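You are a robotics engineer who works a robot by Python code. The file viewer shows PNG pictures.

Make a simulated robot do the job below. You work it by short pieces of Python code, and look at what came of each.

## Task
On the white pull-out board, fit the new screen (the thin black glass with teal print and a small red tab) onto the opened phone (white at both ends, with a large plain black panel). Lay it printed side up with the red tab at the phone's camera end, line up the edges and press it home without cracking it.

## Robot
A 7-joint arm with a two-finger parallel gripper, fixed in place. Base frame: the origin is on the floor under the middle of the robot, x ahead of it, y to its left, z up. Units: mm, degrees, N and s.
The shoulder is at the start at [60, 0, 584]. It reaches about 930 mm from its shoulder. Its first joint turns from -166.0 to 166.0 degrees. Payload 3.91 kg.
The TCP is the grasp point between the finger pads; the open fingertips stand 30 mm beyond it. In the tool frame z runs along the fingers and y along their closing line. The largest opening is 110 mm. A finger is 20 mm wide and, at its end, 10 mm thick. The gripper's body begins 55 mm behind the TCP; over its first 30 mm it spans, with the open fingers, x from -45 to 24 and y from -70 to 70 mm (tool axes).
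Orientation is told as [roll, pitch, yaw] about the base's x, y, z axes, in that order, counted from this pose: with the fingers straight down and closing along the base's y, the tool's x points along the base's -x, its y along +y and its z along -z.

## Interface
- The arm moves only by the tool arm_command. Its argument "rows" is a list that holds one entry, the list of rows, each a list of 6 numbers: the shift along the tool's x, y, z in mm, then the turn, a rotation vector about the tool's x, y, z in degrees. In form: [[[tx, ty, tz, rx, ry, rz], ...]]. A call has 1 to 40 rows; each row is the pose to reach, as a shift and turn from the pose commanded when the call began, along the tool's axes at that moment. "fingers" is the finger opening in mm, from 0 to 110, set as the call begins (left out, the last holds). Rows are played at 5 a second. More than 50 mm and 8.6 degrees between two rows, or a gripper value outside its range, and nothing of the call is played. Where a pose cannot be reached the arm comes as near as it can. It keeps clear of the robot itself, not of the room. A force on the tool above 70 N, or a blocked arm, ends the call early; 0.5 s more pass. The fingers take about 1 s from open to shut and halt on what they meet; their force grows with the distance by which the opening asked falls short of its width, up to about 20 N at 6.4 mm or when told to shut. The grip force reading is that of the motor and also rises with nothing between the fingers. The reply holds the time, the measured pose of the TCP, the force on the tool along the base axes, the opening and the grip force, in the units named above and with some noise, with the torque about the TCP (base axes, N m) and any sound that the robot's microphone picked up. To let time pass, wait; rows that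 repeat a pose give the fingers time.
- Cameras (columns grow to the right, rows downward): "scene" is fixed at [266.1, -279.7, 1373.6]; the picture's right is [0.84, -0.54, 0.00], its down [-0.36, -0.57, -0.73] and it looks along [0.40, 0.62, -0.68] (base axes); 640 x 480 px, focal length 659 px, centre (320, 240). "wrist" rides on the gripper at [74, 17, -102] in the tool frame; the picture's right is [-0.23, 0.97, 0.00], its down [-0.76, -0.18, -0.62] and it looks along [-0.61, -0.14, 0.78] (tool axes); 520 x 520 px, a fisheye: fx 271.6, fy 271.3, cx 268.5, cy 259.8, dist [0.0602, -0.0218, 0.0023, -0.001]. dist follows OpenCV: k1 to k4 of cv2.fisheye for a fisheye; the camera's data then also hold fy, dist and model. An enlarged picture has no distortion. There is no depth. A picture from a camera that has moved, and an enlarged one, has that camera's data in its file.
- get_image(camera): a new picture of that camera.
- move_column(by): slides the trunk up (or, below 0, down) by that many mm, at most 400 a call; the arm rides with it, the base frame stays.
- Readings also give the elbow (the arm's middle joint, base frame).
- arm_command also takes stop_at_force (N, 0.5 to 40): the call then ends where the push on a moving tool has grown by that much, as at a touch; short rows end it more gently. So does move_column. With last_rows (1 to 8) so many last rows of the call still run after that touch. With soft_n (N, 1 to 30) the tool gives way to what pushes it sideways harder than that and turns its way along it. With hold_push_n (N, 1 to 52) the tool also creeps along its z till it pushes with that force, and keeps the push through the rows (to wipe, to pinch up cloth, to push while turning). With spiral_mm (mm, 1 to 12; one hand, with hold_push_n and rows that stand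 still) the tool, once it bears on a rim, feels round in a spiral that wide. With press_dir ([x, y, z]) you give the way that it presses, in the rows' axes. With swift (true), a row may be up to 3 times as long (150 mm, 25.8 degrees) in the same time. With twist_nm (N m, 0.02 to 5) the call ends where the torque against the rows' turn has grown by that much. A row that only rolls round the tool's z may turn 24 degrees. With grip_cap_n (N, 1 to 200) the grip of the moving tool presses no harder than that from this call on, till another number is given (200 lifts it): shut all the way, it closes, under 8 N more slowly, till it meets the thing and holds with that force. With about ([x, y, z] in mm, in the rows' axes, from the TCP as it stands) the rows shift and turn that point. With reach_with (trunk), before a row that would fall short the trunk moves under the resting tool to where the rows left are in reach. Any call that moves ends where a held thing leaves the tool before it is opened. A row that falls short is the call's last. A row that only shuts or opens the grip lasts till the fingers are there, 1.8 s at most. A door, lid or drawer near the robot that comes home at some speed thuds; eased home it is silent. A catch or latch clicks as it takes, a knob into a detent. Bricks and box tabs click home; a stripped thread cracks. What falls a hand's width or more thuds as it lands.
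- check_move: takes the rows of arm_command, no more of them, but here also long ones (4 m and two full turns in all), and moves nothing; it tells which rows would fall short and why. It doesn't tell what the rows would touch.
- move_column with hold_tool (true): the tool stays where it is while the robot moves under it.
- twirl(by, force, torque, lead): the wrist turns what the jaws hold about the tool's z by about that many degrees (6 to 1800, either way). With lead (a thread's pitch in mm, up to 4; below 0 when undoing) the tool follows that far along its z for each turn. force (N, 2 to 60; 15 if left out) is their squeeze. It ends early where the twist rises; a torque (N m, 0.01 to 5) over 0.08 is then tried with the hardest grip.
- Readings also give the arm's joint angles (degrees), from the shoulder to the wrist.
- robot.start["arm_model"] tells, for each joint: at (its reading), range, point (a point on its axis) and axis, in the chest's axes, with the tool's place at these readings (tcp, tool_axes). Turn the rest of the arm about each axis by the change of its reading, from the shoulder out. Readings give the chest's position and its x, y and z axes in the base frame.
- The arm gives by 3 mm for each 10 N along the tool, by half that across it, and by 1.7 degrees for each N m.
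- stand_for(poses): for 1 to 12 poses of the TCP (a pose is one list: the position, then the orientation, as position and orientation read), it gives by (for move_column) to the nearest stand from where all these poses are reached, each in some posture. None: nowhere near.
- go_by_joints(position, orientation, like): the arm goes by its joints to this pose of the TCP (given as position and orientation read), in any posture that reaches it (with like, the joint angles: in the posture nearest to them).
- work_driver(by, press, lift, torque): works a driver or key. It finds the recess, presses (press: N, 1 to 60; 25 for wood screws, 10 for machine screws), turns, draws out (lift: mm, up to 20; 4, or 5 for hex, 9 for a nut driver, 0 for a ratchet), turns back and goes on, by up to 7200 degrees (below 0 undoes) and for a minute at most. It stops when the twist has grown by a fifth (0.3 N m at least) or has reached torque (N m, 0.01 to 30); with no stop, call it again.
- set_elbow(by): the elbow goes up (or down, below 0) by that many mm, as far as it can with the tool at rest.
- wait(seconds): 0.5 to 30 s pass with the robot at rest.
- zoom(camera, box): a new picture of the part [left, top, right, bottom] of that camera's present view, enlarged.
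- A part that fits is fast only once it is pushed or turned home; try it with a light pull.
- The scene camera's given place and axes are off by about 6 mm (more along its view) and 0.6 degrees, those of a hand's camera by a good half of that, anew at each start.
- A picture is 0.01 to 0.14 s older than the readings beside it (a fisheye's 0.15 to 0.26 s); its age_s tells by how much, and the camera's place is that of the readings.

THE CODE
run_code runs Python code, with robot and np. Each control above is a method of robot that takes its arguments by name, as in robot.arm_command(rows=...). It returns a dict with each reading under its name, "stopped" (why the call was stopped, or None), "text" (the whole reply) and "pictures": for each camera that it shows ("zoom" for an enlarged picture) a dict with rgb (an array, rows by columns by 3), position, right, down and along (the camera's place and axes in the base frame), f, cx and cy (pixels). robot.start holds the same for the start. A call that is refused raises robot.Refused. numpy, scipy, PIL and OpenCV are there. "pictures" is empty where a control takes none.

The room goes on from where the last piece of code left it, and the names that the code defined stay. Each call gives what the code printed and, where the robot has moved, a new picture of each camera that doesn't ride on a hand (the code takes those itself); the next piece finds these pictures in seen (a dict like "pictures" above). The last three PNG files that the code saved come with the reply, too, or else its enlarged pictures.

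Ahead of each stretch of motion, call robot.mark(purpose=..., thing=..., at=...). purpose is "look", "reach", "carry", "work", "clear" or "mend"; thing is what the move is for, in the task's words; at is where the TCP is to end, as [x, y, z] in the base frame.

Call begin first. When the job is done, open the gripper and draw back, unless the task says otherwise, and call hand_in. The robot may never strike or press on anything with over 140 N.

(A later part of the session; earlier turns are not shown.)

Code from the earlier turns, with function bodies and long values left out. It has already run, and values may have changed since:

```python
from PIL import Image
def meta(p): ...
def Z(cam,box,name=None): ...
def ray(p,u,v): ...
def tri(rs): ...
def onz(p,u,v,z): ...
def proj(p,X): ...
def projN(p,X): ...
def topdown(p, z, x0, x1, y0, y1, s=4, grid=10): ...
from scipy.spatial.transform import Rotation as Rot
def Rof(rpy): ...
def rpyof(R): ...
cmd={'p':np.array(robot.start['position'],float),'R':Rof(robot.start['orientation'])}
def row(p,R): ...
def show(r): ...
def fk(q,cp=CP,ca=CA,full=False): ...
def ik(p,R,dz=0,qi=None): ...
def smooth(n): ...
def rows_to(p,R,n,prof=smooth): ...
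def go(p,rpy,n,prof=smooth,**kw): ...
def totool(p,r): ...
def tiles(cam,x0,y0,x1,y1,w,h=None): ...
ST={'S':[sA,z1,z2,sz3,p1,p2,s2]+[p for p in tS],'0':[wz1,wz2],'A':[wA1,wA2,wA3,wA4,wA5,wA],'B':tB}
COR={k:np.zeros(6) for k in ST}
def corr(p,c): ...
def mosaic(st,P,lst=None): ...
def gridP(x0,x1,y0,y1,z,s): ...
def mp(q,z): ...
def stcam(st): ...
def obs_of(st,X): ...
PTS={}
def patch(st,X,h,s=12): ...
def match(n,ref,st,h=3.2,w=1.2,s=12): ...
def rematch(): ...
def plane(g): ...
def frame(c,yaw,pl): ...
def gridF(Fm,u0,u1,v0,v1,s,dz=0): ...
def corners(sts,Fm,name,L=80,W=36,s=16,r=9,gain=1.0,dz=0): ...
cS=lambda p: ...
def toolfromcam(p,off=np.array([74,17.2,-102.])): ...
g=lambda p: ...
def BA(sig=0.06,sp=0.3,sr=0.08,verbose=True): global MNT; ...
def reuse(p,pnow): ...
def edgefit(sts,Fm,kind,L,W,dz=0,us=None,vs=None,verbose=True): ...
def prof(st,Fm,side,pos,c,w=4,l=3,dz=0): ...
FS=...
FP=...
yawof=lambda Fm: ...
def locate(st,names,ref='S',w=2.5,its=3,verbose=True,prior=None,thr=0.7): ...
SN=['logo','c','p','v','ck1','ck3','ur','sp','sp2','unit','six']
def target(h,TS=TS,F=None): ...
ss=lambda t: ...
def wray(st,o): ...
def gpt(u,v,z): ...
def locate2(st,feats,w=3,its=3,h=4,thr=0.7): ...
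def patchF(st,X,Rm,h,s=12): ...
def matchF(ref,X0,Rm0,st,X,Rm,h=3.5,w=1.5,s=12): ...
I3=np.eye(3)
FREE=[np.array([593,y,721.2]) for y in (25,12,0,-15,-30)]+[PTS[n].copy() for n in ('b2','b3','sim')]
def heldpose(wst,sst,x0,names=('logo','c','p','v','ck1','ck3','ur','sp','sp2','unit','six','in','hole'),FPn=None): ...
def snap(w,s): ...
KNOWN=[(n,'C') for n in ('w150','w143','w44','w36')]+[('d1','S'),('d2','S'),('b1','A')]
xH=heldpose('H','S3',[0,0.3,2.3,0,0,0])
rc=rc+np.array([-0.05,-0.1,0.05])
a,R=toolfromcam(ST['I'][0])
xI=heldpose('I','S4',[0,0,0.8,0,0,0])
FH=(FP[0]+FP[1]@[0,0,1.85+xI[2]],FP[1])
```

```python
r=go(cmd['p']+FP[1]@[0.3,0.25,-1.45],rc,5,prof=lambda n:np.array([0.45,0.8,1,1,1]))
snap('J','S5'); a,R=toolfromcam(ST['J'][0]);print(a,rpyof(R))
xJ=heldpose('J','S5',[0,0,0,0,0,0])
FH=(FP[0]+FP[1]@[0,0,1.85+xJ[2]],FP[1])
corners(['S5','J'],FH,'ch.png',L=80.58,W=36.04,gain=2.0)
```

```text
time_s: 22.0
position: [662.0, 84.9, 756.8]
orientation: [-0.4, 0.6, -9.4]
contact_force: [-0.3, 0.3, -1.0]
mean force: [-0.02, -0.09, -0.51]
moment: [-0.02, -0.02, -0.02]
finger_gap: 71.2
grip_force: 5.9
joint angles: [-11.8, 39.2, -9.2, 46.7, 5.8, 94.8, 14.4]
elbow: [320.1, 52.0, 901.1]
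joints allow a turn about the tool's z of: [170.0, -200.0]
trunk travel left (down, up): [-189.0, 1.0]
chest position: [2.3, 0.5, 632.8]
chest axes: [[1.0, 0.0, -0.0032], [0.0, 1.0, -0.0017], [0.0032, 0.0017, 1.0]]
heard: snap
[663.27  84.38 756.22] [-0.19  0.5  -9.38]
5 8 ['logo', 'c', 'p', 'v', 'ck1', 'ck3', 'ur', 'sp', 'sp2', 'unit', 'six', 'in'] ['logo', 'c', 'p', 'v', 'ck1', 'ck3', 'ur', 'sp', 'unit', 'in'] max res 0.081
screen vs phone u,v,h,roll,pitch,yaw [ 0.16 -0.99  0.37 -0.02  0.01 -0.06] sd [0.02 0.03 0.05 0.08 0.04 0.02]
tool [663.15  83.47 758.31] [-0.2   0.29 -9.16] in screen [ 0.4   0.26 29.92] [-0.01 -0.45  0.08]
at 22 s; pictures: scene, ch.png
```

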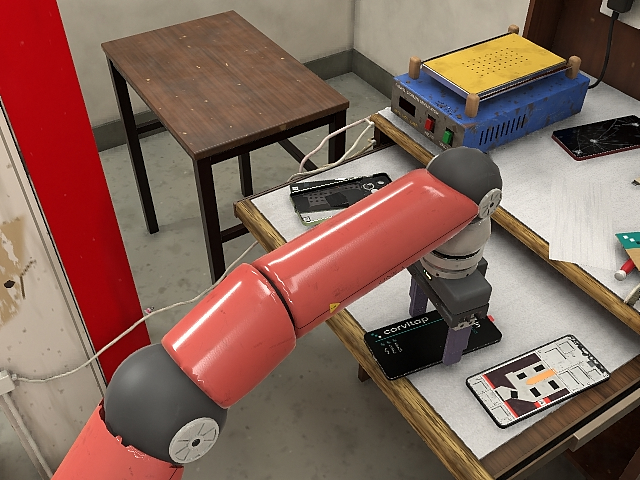

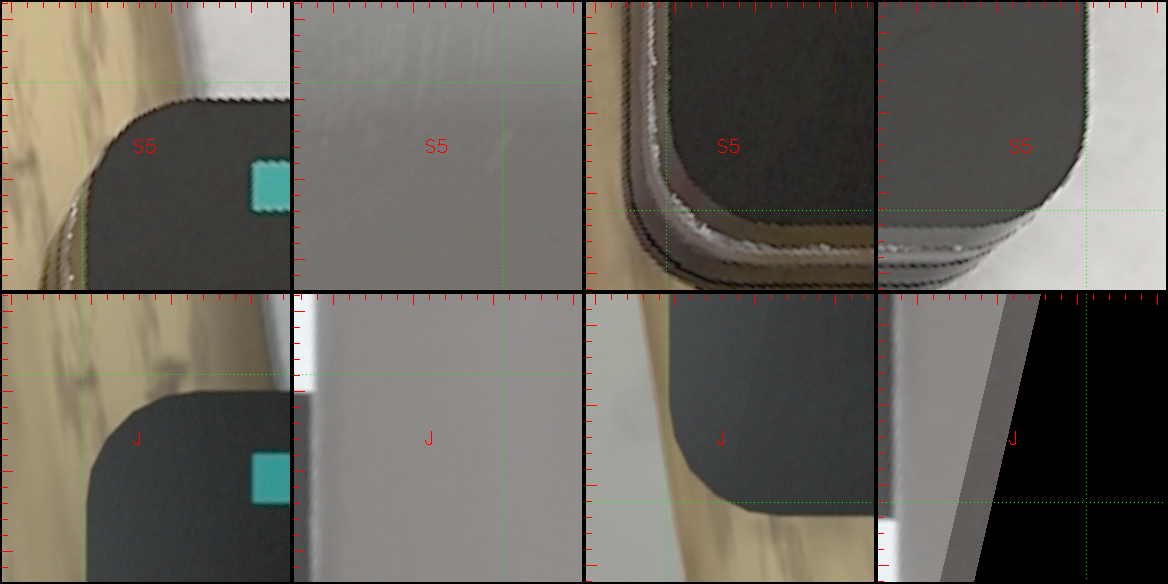

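```python
FH=(FP[0]+FP[1]@[0,0,1.85+xJ[2]],FP[1])
gam=lambda im,g=0.6:np.clip(255*(im/255.)**g,0,255).astype(np.uint8)
Image.fromarray(gam(np.vstack([mosaic('J',gridF(FH,-90,90,-45,45,6)),mosaic('S5',gridF(FH,-90,90,-45,45,6))]))).save('glass.png')
ims=[]
for st in ('S','S4','S5'):
    a=mosaic(st,gridF(FP,-90,-60,-44,-26,20)); b=mosaic(st,gridF(FP,60,90,-44,-26,20))
    im=gam(np.hstack([a,b]),0.5).copy(); im[200,::6]=(0,255,0); im[::6,190]=(0,255,0); im[::6,600+410]=(0,255,0); ims.append(im)
Image.fromarray(np.vstack(ims)).save('cmp.png')
```

```text
at 22 s; pictures: glass.png, cmp.png
```

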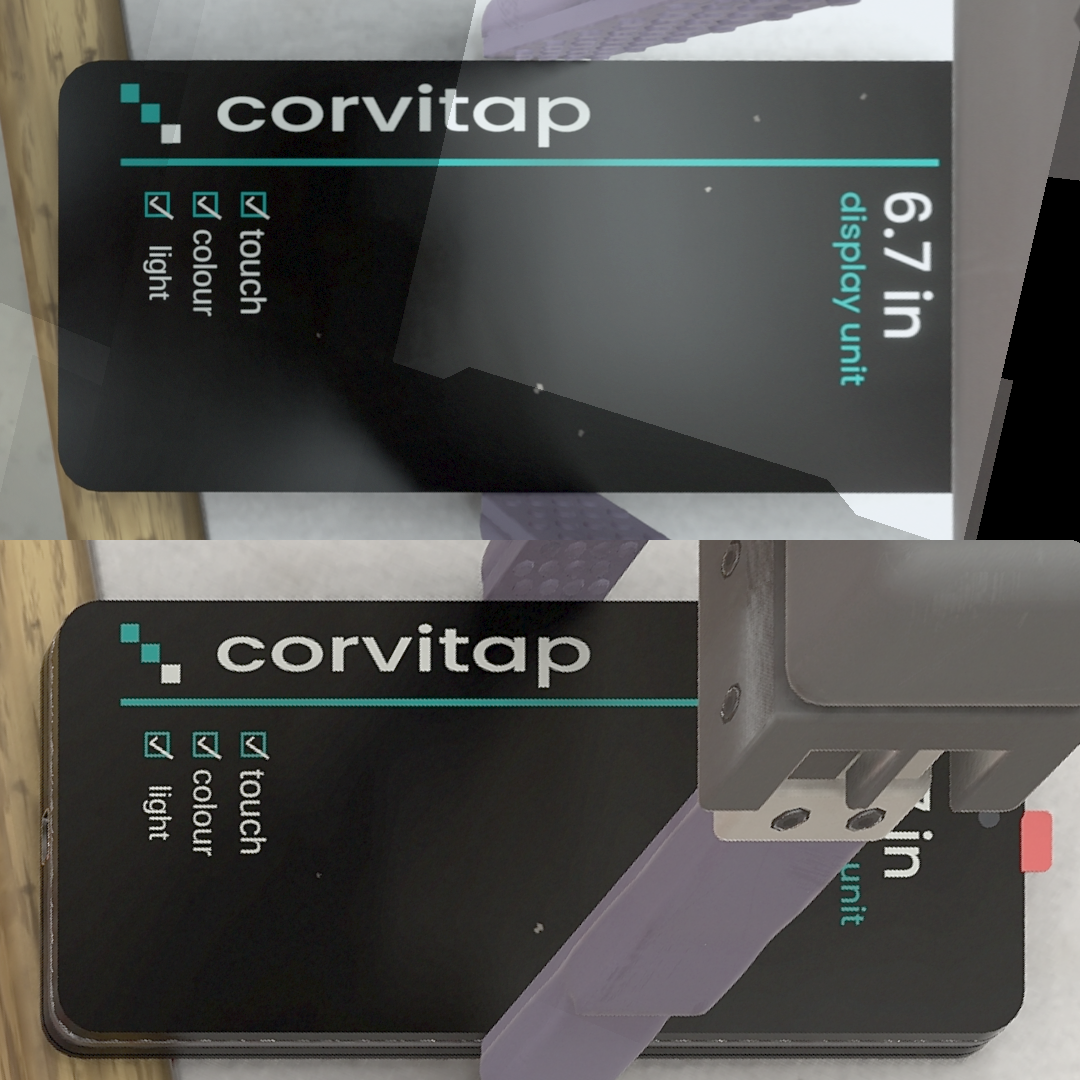

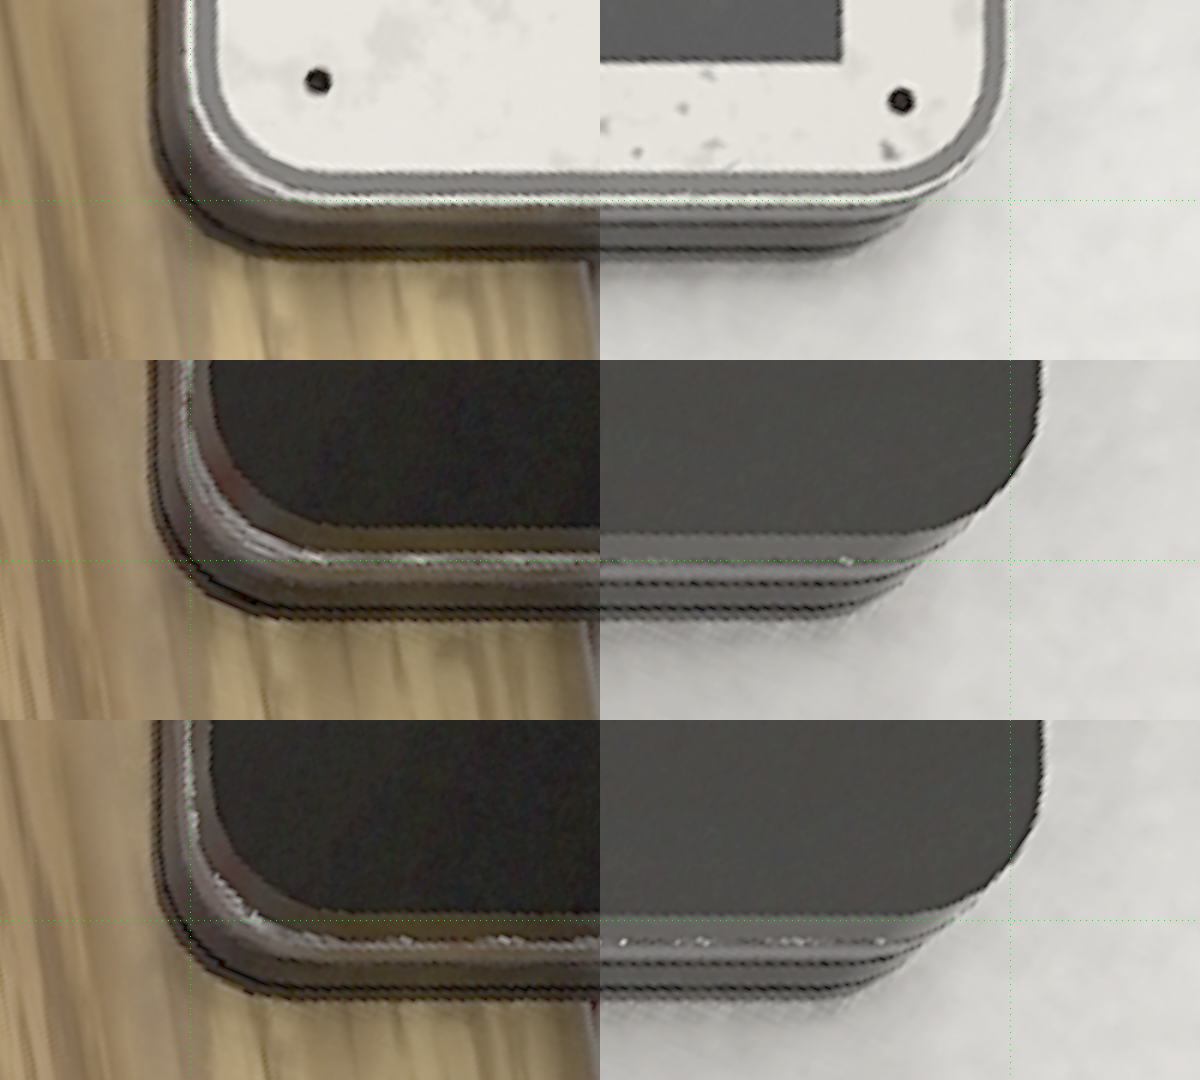

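```python
pl=cmd['p'].copy(); print(pl)
FP2=(FP[0]+FP[1]@[0.16,-0.99,0],FP[1]@Rot.from_rotvec([0,0,np.radians(-0.06)]).as_matrix())
robot.mark(purpose='clear',thing='the new screen',at=[663,84.5,764])
r=go(pl+[0,0,8],rc,5,prof=lambda n:np.array([0,0,0.1,0.55,1]),fingers=82)
robot.mark(purpose='work',thing='the new screen',at=[663,84.5,759])
zs=np.array([0,0.5,2,3.5,4.6,5.4,6.1,6.8,7.5,8.2,8.9,9.5,9.8,9.8,9.8,9.8,9.8])
r=go(pl+[0,-0.3,8-9.8],rc,len(zs),prof=lambda n:zs/9.8,fingers=36,stop_at_force=20)
wK=robot.get_image(camera='wrist')['pictures']['wrist']; Image.fromarray(wK['rgb']).save('wK.png')
sK=Z('scene',[355,275,515,395],'sK.png')
```

```text
[663.99  85.4  755.78]
time_s: 23.7
position: [662.6, 83.8, 765.0]
orientation: [-0.6, 0.2, -9.3]
contact_force: [0.1, 0.2, 0.1]
moment: [-0.01, -0.02, 0.03]
finger_gap: 81.8
grip_force: 0.0
joint angles: [-11.9, 39.4, -9.3, 45.2, 5.5, 95.8, 14.6]
elbow: [321.7, 47.7, 899.3]
joints allow a turn about the tool's z of: [170.0, -200.0]
trunk travel left (down, up): [-189.0, 1.0]
chest position: [2.3, 0.4, 632.8]
chest axes: [[1.0, 0.0, -0.0031], [0.0, 1.0, -0.0016], [0.0031, 0.0016, 1.0]]
time_s: 30.0
position: [663.3, 85.0, 759.0]
orientation: [-0.3, 0.2, -9.4]
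contact_force: [-0.3, -0.8, 10.7]
mean force: [0.35, -1.75, 10.34]
moment: [0.09, 0.08, -0.01]
finger_gap: 35.4
grip_force: 0.0
joint angles: [-11.9, 39.4, -9.2, 46.2, 5.7, 94.9, 14.5]
elbow: [321.7, 47.7, 899.3]
joints allow a turn about the tool's z of: [170.0, -200.0]
trunk travel left (down, up): [-189.0, 1.0]
chest position: [0.5, 0.0, 633.9]
chest axes: [[1.0, 0.0001, -0.0019], [-0.0001, 1.0, -0.0014], [0.0019, 0.0014, 1.0]]
at 30 s; pictures: scene, wK.png, sK.png
```

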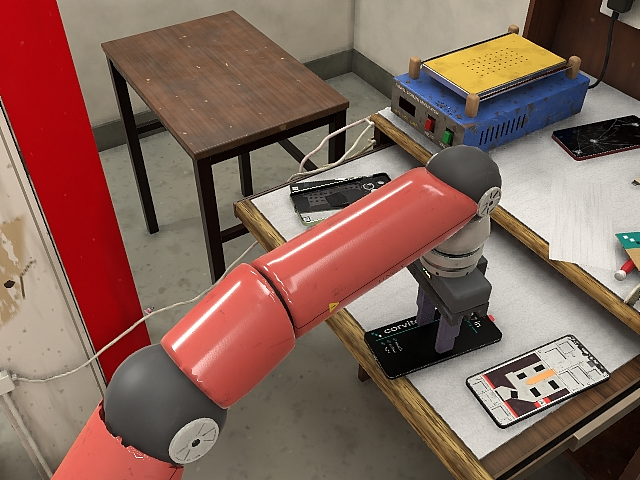

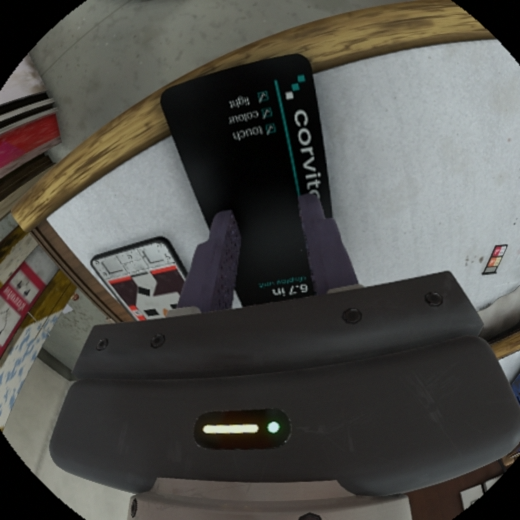

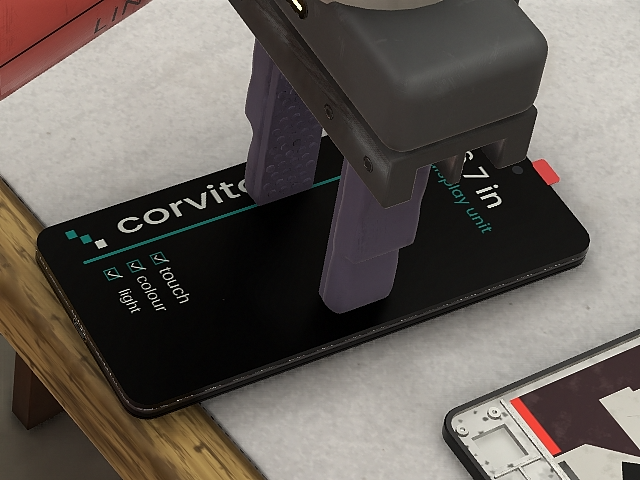

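```python
snap('K','S6')
xK=heldpose('K','S6',[0,0,0.3,0,0,0],FPn=FP2)
ims=[]
for st,Fm in (('S',FP),('S5',FP2),('S6',FP2)):
    a=mosaic(st,gridF(Fm,-90,-60,-44,-26,20)); b=mosaic(st,gridF(Fm,60,90,-44,-26,20))
    im=gam(np.hstack([a,b]),0.5).copy(); im[200,::6]=(0,255,0); im[::6,190]=(0,255,0); im[::6,600+410]=(0,255,0); ims.append(im)
a=mosaic('S',gridF(FS,-90,-60,-44,-26,20,dz=-2.2)); b=mosaic('S',gridF(FS,60,90,-44,-26,20,dz=-2.2))
im=gam(np.hstack([a,b]),0.5).copy(); im[200,::6]=(0,255,0); ims.append(im)
Image.fromarray(np.vstack([i[40:320] for i in ims])).save('cmp.png')
```

```text
6 8 ['logo', 'c', 'v', 'ck1', 'ck3', 'ur', 'sp2', 'unit', 'six', 'in'] ['logo', 'c', 'v', 'ck1', 'ck3', 'ur', 'unit', 'in', 'hole'] max res 0.083
screen vs phone u,v,h,roll,pitch,yaw [ 0.85  0.84  0.3  -0.01  0.   -0.26] sd [0.02 0.03 0.05 0.11 0.04 0.02]
tool [663.57  84.03 760.12] [-0.22 -0.03 -9.13] in screen [-0.15  0.04 31.8 ] [-0.04 -0.77  0.37]
at 30 s; pictures: cmp.png
```

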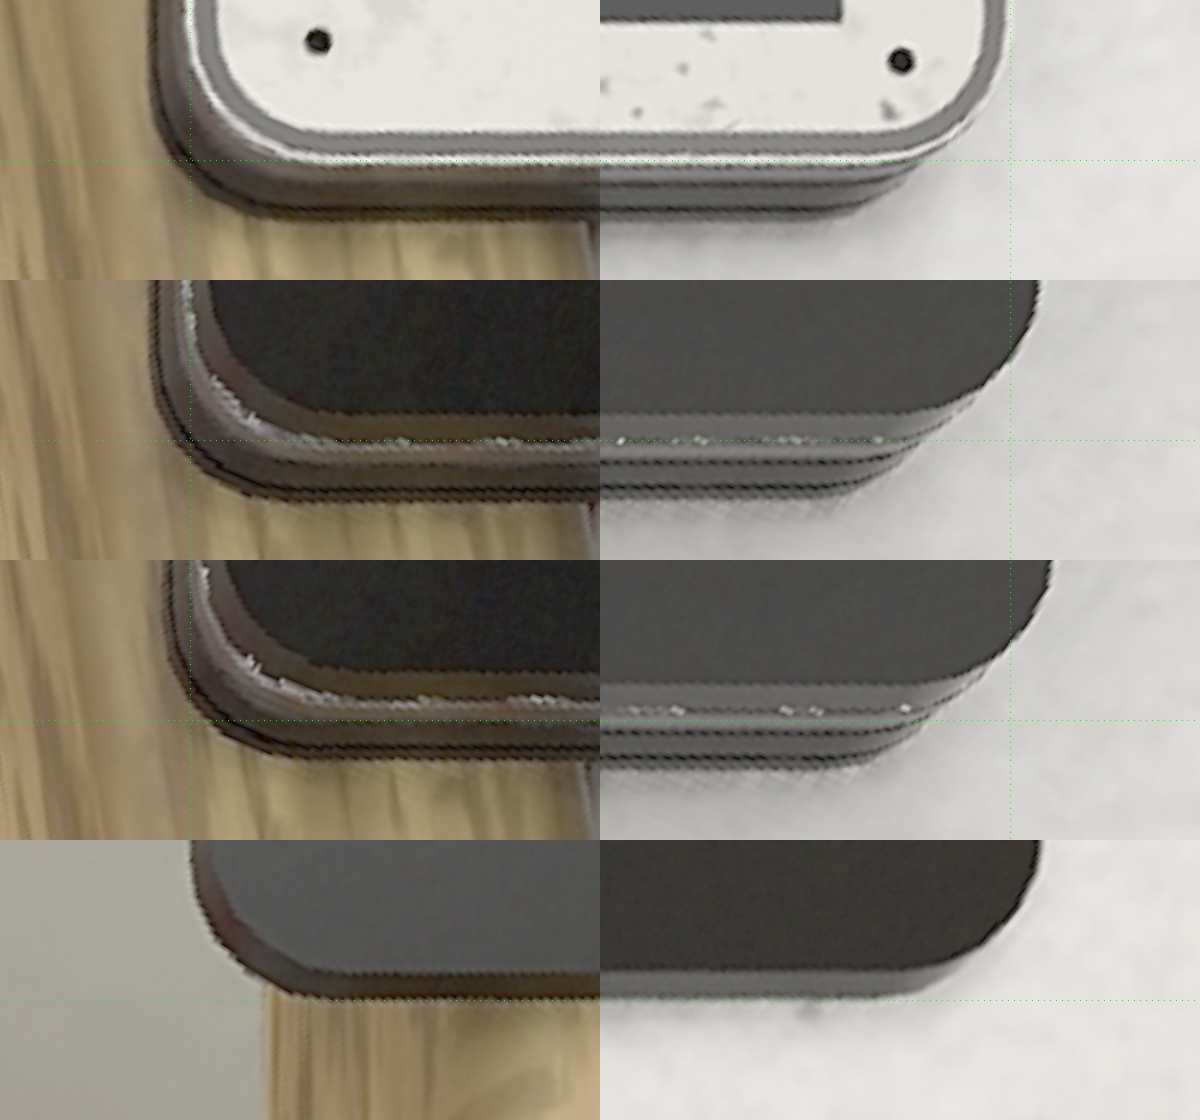

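```python
robot.mark(purpose='work',thing='the new screen',at=[663,84.5,759])
r=go(cmd['p']+[0,0,-1.8],rc,7,prof=lambda n:np.array([0.25,0.5,0.75,1,1,1,1]),stop_at_force=10)
sK=Z('scene',[355,275,515,395],'sK.png')
```

```text
time_s: 31.6
position: [663.0, 85.0, 759.0]
orientation: [-0.2, 0.0, -9.3]
contact_force: [2.8, -0.9, 13.9]
mean force: [3.12, -0.82, 13.75]
moment: [0.08, 0.0, 0.02]
finger_gap: 35.4
grip_force: 0.0
joint angles: [-11.9, 39.1, -9.2, 46.7, 5.6, 94.5, 14.6]
elbow: [318.8, 51.0, 899.7]
joints allow a turn about the tool's z of: [170.0, -200.0]
trunk travel left (down, up): [-189.0, 1.0]
chest position: [0.5, -0.1, 633.9]
chest axes: [[1.0, 0.0, -0.0019], [0.0, 1.0, -0.0013], [0.0019, 0.0013, 1.0]]
at 32 s; pictures: scene, sK.png
```

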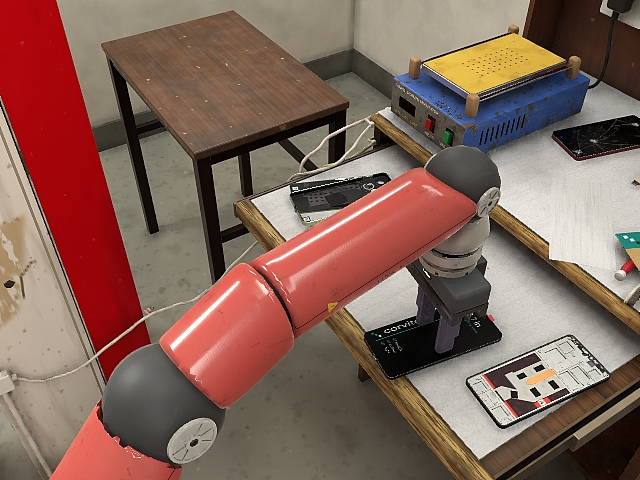

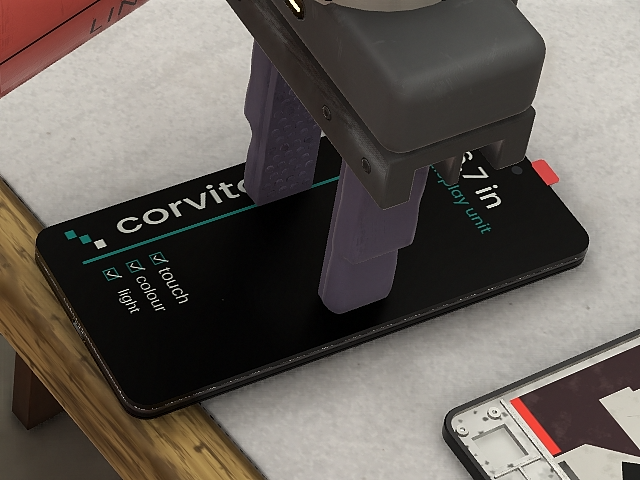

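```python
robot.mark(purpose='reach',thing='the new screen',at=[663,84.5,757.5])
r=go(pl+[0,0,6],rc,3)
r=go(pl+[0,0,0.9],rc+[0,0,-0.2],7,prof=lambda n:np.array([0,0,0.1,0.5,0.9,1,1]),fingers=80)
snap('L','S7')
xL=heldpose('L','S7',[0.5,0.5,0.3,0,0,-0.2],FPn=FP2)
im=np.hstack([Z('scene',[432,342,472,372])['rgb'],Z('scene',[400,298,440,328])['rgb']])
Image.fromarray(gam(im)).save('grip.png')
```

```text
time_s: 32.7
position: [662.0, 84.3, 762.6]
orientation: [-0.5, 0.4, -9.3]
contact_force: [0.3, 0.6, -0.3]
moment: [0.04, 0.02, 0.0]
finger_gap: 35.4
grip_force: 0.0
joint angles: [-11.8, 39.4, -9.2, 45.4, 5.6, 95.8, 14.6]
elbow: [322.0, 48.1, 895.6]
joints allow a turn about the tool's z of: [170.0, -200.0]
trunk travel left (down, up): [-189.0, 1.0]
chest position: [2.1, 1.0, 633.8]
chest axes: [[1.0, 0.0001, -0.0032], [-0.0001, 1.0, -0.0017], [0.0032, 0.0017, 1.0]]
time_s: 34.6
position: [662.5, 85.0, 755.6]
orientation: [-0.1, 0.2, -9.3]
contact_force: [0.4, 0.4, -0.3]
moment: [0.03, -0.02, -0.01]
finger_gap: 80.5
grip_force: 0.0
joint angles: [-11.8, 39.1, -9.1, 47.0, 5.7, 94.4, 14.5]
elbow: [320.3, 46.7, 900.3]
joints allow a turn about the tool's z of: [170.0, -200.0]
trunk travel left (down, up): [-189.0, 1.0]
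chest position: [2.1, 0.9, 633.8]
chest axes: [[1.0, 0.0, -0.0031], [0.0, 1.0, -0.0016], [0.0031, 0.0016, 1.0]]
5 8 ['logo', 'c', 'p', 'v', 'ck1', 'ck3', 'ur', 'sp', 'sp2', 'unit', 'six', 'in'] ['logo', 'c', 'p', 'v', 'ck1', 'ck3', 'ur', 'sp', 'unit', 'in'] max res 0.083
screen vs phone u,v,h,roll,pitch,yaw [ 0.8   1.01  0.38 -0.02 -0.02 -0.32] sd [0.02 0.03 0.05 0.08 0.04 0.02]
tool [663.75  84.06 758.06] [-0.06  0.05 -9.17] in screen [ 0.12 -0.07 29.66] [ 0.12 -0.66  0.39]
at 35 s; pictures: scene, grip.png
```

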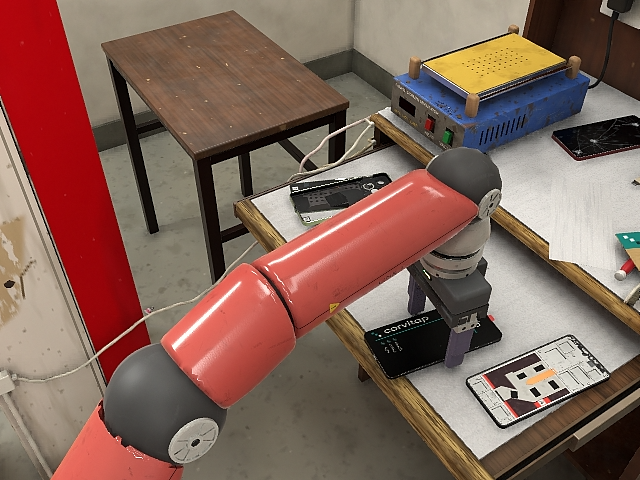

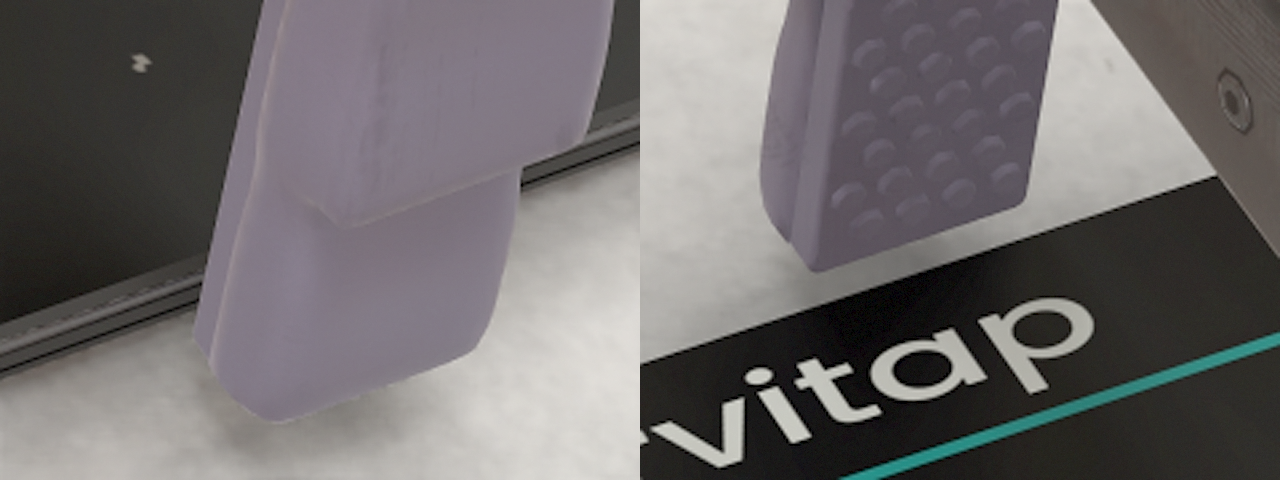

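```python
rc2=rc+[0,0,-0.4]
robot.mark(purpose='work',thing='the new screen',at=[663,84.5,761])
r=go(cmd['p']+[0,0,0.6],rc2,3,prof=lambda n:np.ones(n),fingers=0,grip_cap_n=7); pg=cmd['p'].copy()
assert 69<r['finger_gap']<73
r=go(pg+[0,0,3],rc2,6,prof=lambda n:np.array([0.3,0.7,1,1,1,1]))
snap('M','S8')
xM=heldpose('M','S8',[0.8,1,3,0,0,-0.2],FPn=FP2)
FM=(FP2[0]+FP2[1]@(xM[:3]-[0,0,0.36]),FP2[1]@Rot.from_rotvec(np.radians(xM[3:])).as_matrix())
def seam(lst,name):
    ims=[]
    for st,Fm in lst:
        a=mosaic(st,gridF(Fm,-90,-60,-44,-26,20)); b=mosaic(st,gridF(Fm,60,90,-44,-26,20))
        im=gam(np.hstack([a,b]),0.5).copy(); im[200,::6]=(0,255,0); im[::6,190]=(0,255,0); im[::6,600+410]=(0,255,0); ims.append(im[40:340])
    Image.fromarray(np.vstack(ims)).save(name)
seam((('S',FP),('S8',FM)),'cmp.png')
sM=Z('scene',[355,275,515,395],'sM.png')
```

```text
time_s: 35.9
position: [662.9, 85.5, 757.1]
orientation: [-0.4, 0.4, -9.4]
contact_force: [0.2, 0.1, 0.8]
mean force: [-0.01, -0.42, 0.27]
moment: [0.05, -0.02, -0.02]
finger_gap: 71.6
grip_force: 5.8
joint angles: [-11.9, 39.4, -9.1, 46.3, 5.7, 95.0, 14.6]
elbow: [322.5, 51.5, 899.1]
joints allow a turn about the tool's z of: [170.0, -200.0]
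trunk travel left (down, up): [-189.0, 1.0]
chest position: [2.1, 0.9, 633.8]
chest axes: [[1.0, 0.0, -0.0031], [0.0, 1.0, -0.0016], [0.0031, 0.0016, 1.0]]
time_s: 37.1
position: [664.1, 85.3, 759.5]
orientation: [-0.4, 0.5, -9.4]
contact_force: [-0.5, -1.3, -1.6]
mean force: [0.34, -0.2, -1.1]
moment: [-0.03, -0.02, 0.03]
finger_gap: 71.6
grip_force: 5.7
joint angles: [-11.8, 39.6, -9.1, 45.4, 5.6, 95.7, 14.7]
elbow: [322.4, 49.2, 899.8]
joints allow a turn about the tool's z of: [170.0, -200.0]
trunk travel left (down, up): [-189.0, 1.0]
chest position: [2.2, 1.0, 633.8]
chest axes: [[1.0, 0.0, -0.0033], [0.0, 1.0, -0.0017], [0.0033, 0.0017, 1.0]]
6 8 ['logo', 'c', 'p', 'v', 'ck1', 'ck3', 'ur', 'sp', 'sp2', 'unit', 'six', 'in'] ['logo', 'c', 'p', 'v', 'ck1', 'ck3', 'ur', 'sp', 'unit', 'in', 'hole'] max res 0.088
screen vs phone u,v,h,roll,pitch,yaw [ 1.02  1.26  3.14 -0.13 -0.01 -0.2 ] sd [0.03 0.03 0.05 0.08 0.03 0.02]
tool [664.33  84.61 761.46] [-0.28  0.23 -9.19] in screen [ 0.32  0.25 30.32] [ 0.01 -0.49  0.26]
at 37 s; pictures: scene, cmp.png, sM.png
```

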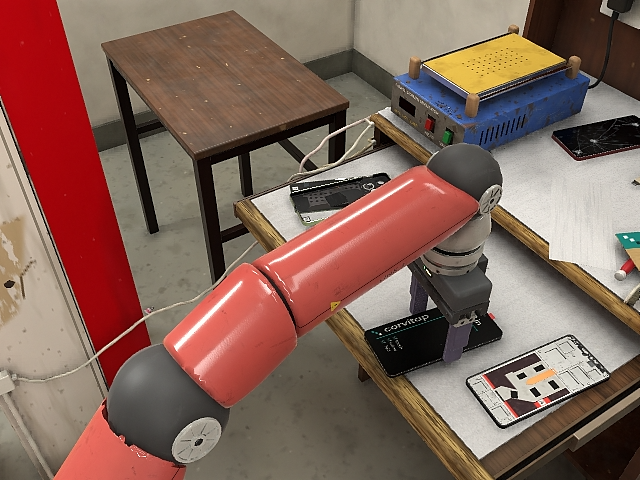

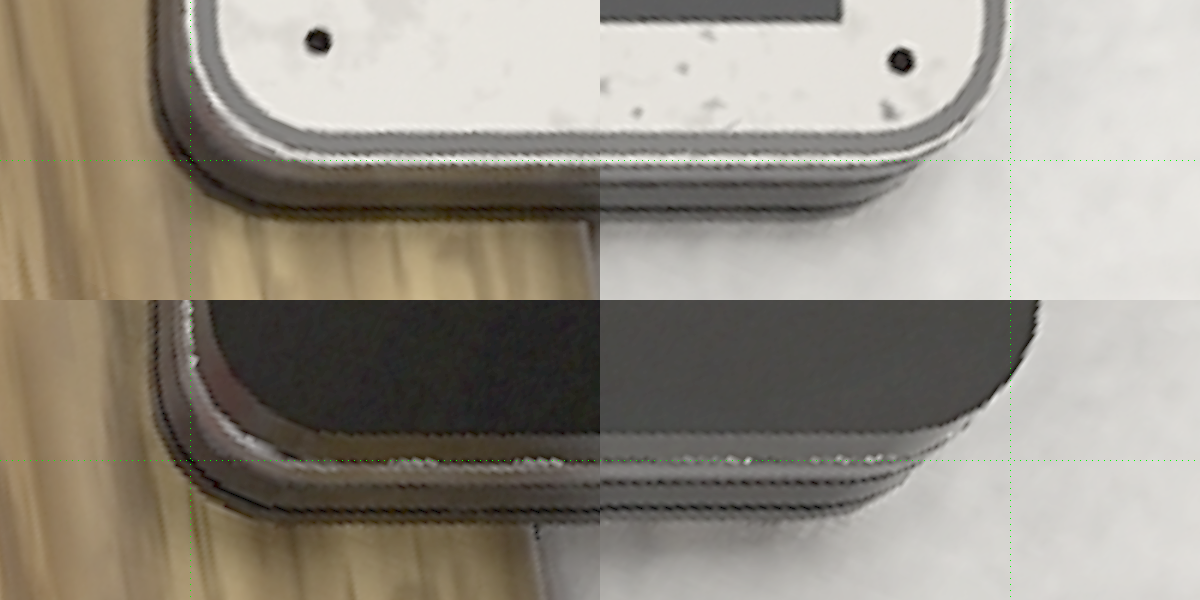

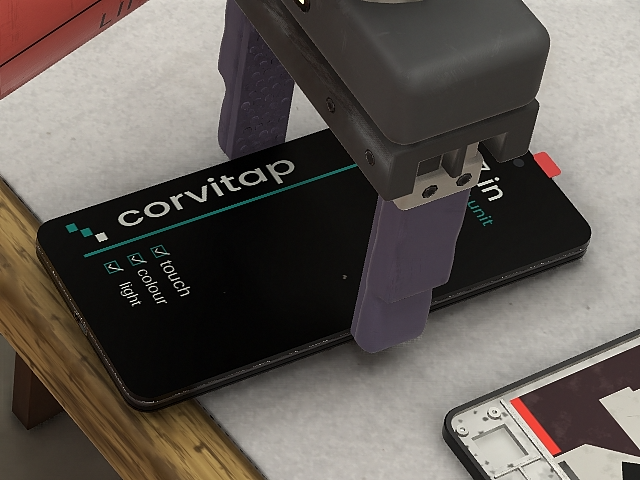

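```python
robot.mark(purpose='carry',thing='the phone with its new screen',at=[663,85,757])
r=go(pg+[0,0,-0.3],rc2,4)
robot.mark(purpose='clear',thing='the phone with its new screen',at=[580,125,845])
p0=cmd['p'].copy(); pe=np.array([580,125,845.]); rows=[row(p0,cmd['R'])]*2; n=9
for i in range(1,n+1):
    t=i/n; rows.append(row(np.r_[p0[:2]+ss((t-0.2)/0.8)*(pe-p0)[:2],p0[2]+ss(t)*(pe[2]-p0[2])],cmd['R']))
c=robot.check_move(rows=[rows])['text'];print(c); assert 'every row' in c
r=robot.arm_command(rows=[rows],fingers=96); print(r['text'])
if r['stopped'] is None: cmd['p']=pe
sN=Z('scene',[355,280,515,400],'sN.png')
wN=robot.get_image(camera='wrist')['pictures']['wrist']; Image.fromarray(wN['rgb']).save('wN.png')
c=proj(wN,FP2[0]); wN1=Z('wrist',[int(c[0]-95),int(c[1]-105),int(c[0]+95),int(c[1]+85)],'wN1.png')
```

```text
time_s: 38.3
position: [662.0, 85.1, 758.6]
orientation: [-0.4, 0.4, -9.4]
contact_force: [0.2, 0.6, -0.1]
moment: [-0.01, 0.03, -0.02]
finger_gap: 71.6
grip_force: 5.8
joint angles: [-11.9, 39.1, -9.1, 46.7, 5.6, 94.8, 14.6]
elbow: [318.5, 50.3, 899.3]
joints allow a turn about the tool's z of: [170.0, -200.0]
trunk travel left (down, up): [-189.0, 1.0]
chest position: [2.1, 1.0, 633.8]
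chest axes: [[1.0, 0.0, -0.0032], [0.0, 1.0, -0.0017], [0.0032, 0.0017, 1.0]]
every row is in reach
time_s: 41.2
position: [579.4, 124.4, 843.4]
orientation: [-0.4, 0.4, -9.4]
contact_force: [0.2, -0.6, 0.1]
moment: [0.0, 0.02, 0.03]
finger_gap: 95.8
grip_force: 0.1
joint angles: [-18.2, 26.2, -8.7, 53.9, 3.7, 100.5, 20.4]
elbow: [250.3, 58.7, 952.5]
joints allow a turn about the tool's z of: [160.0, -200.0]
trunk travel left (down, up): [-189.0, 1.0]
chest position: [1.7, 1.1, 633.8]
chest axes: [[1.0, 0.0, -0.0025], [0.0, 1.0, -0.0019], [0.0025, 0.0019, 1.0]]
at 41 s; pictures: scene, sN.png, wN.png, wN1.png
```

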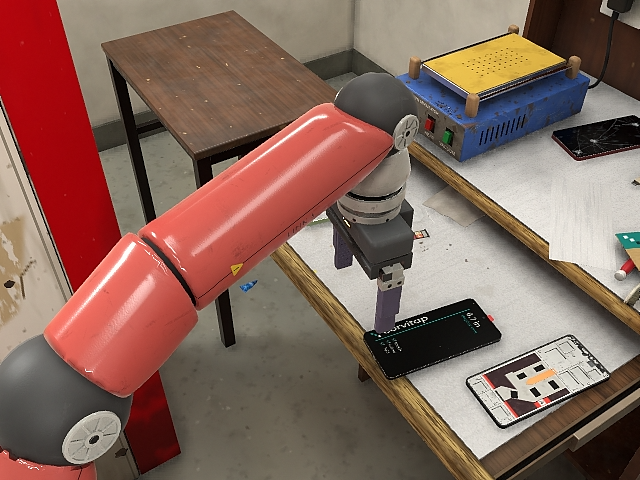

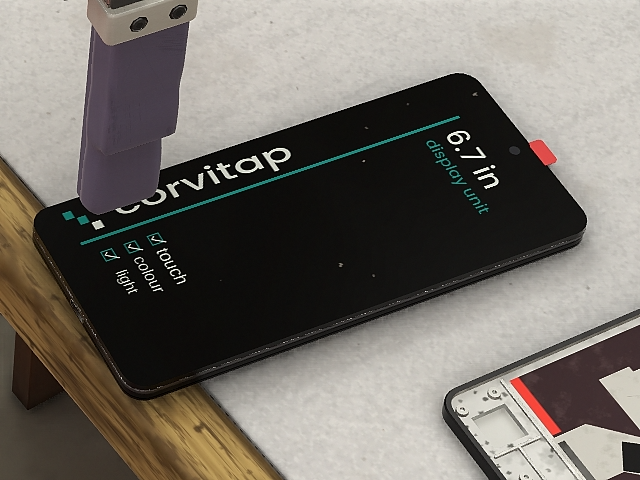

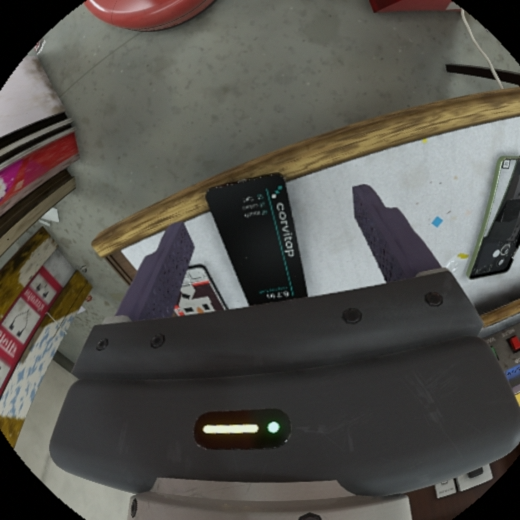

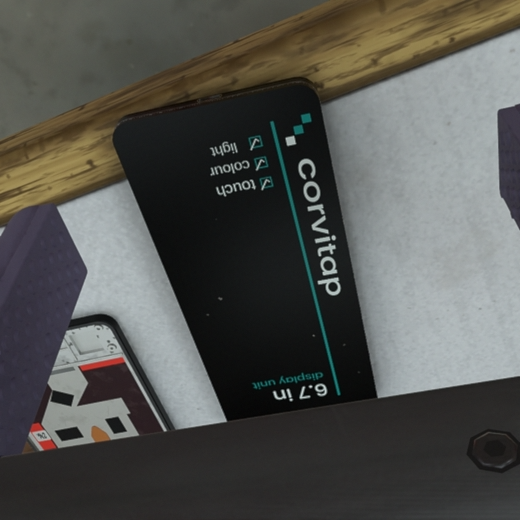

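Request:
hand_in()

```text
Handed in.
```

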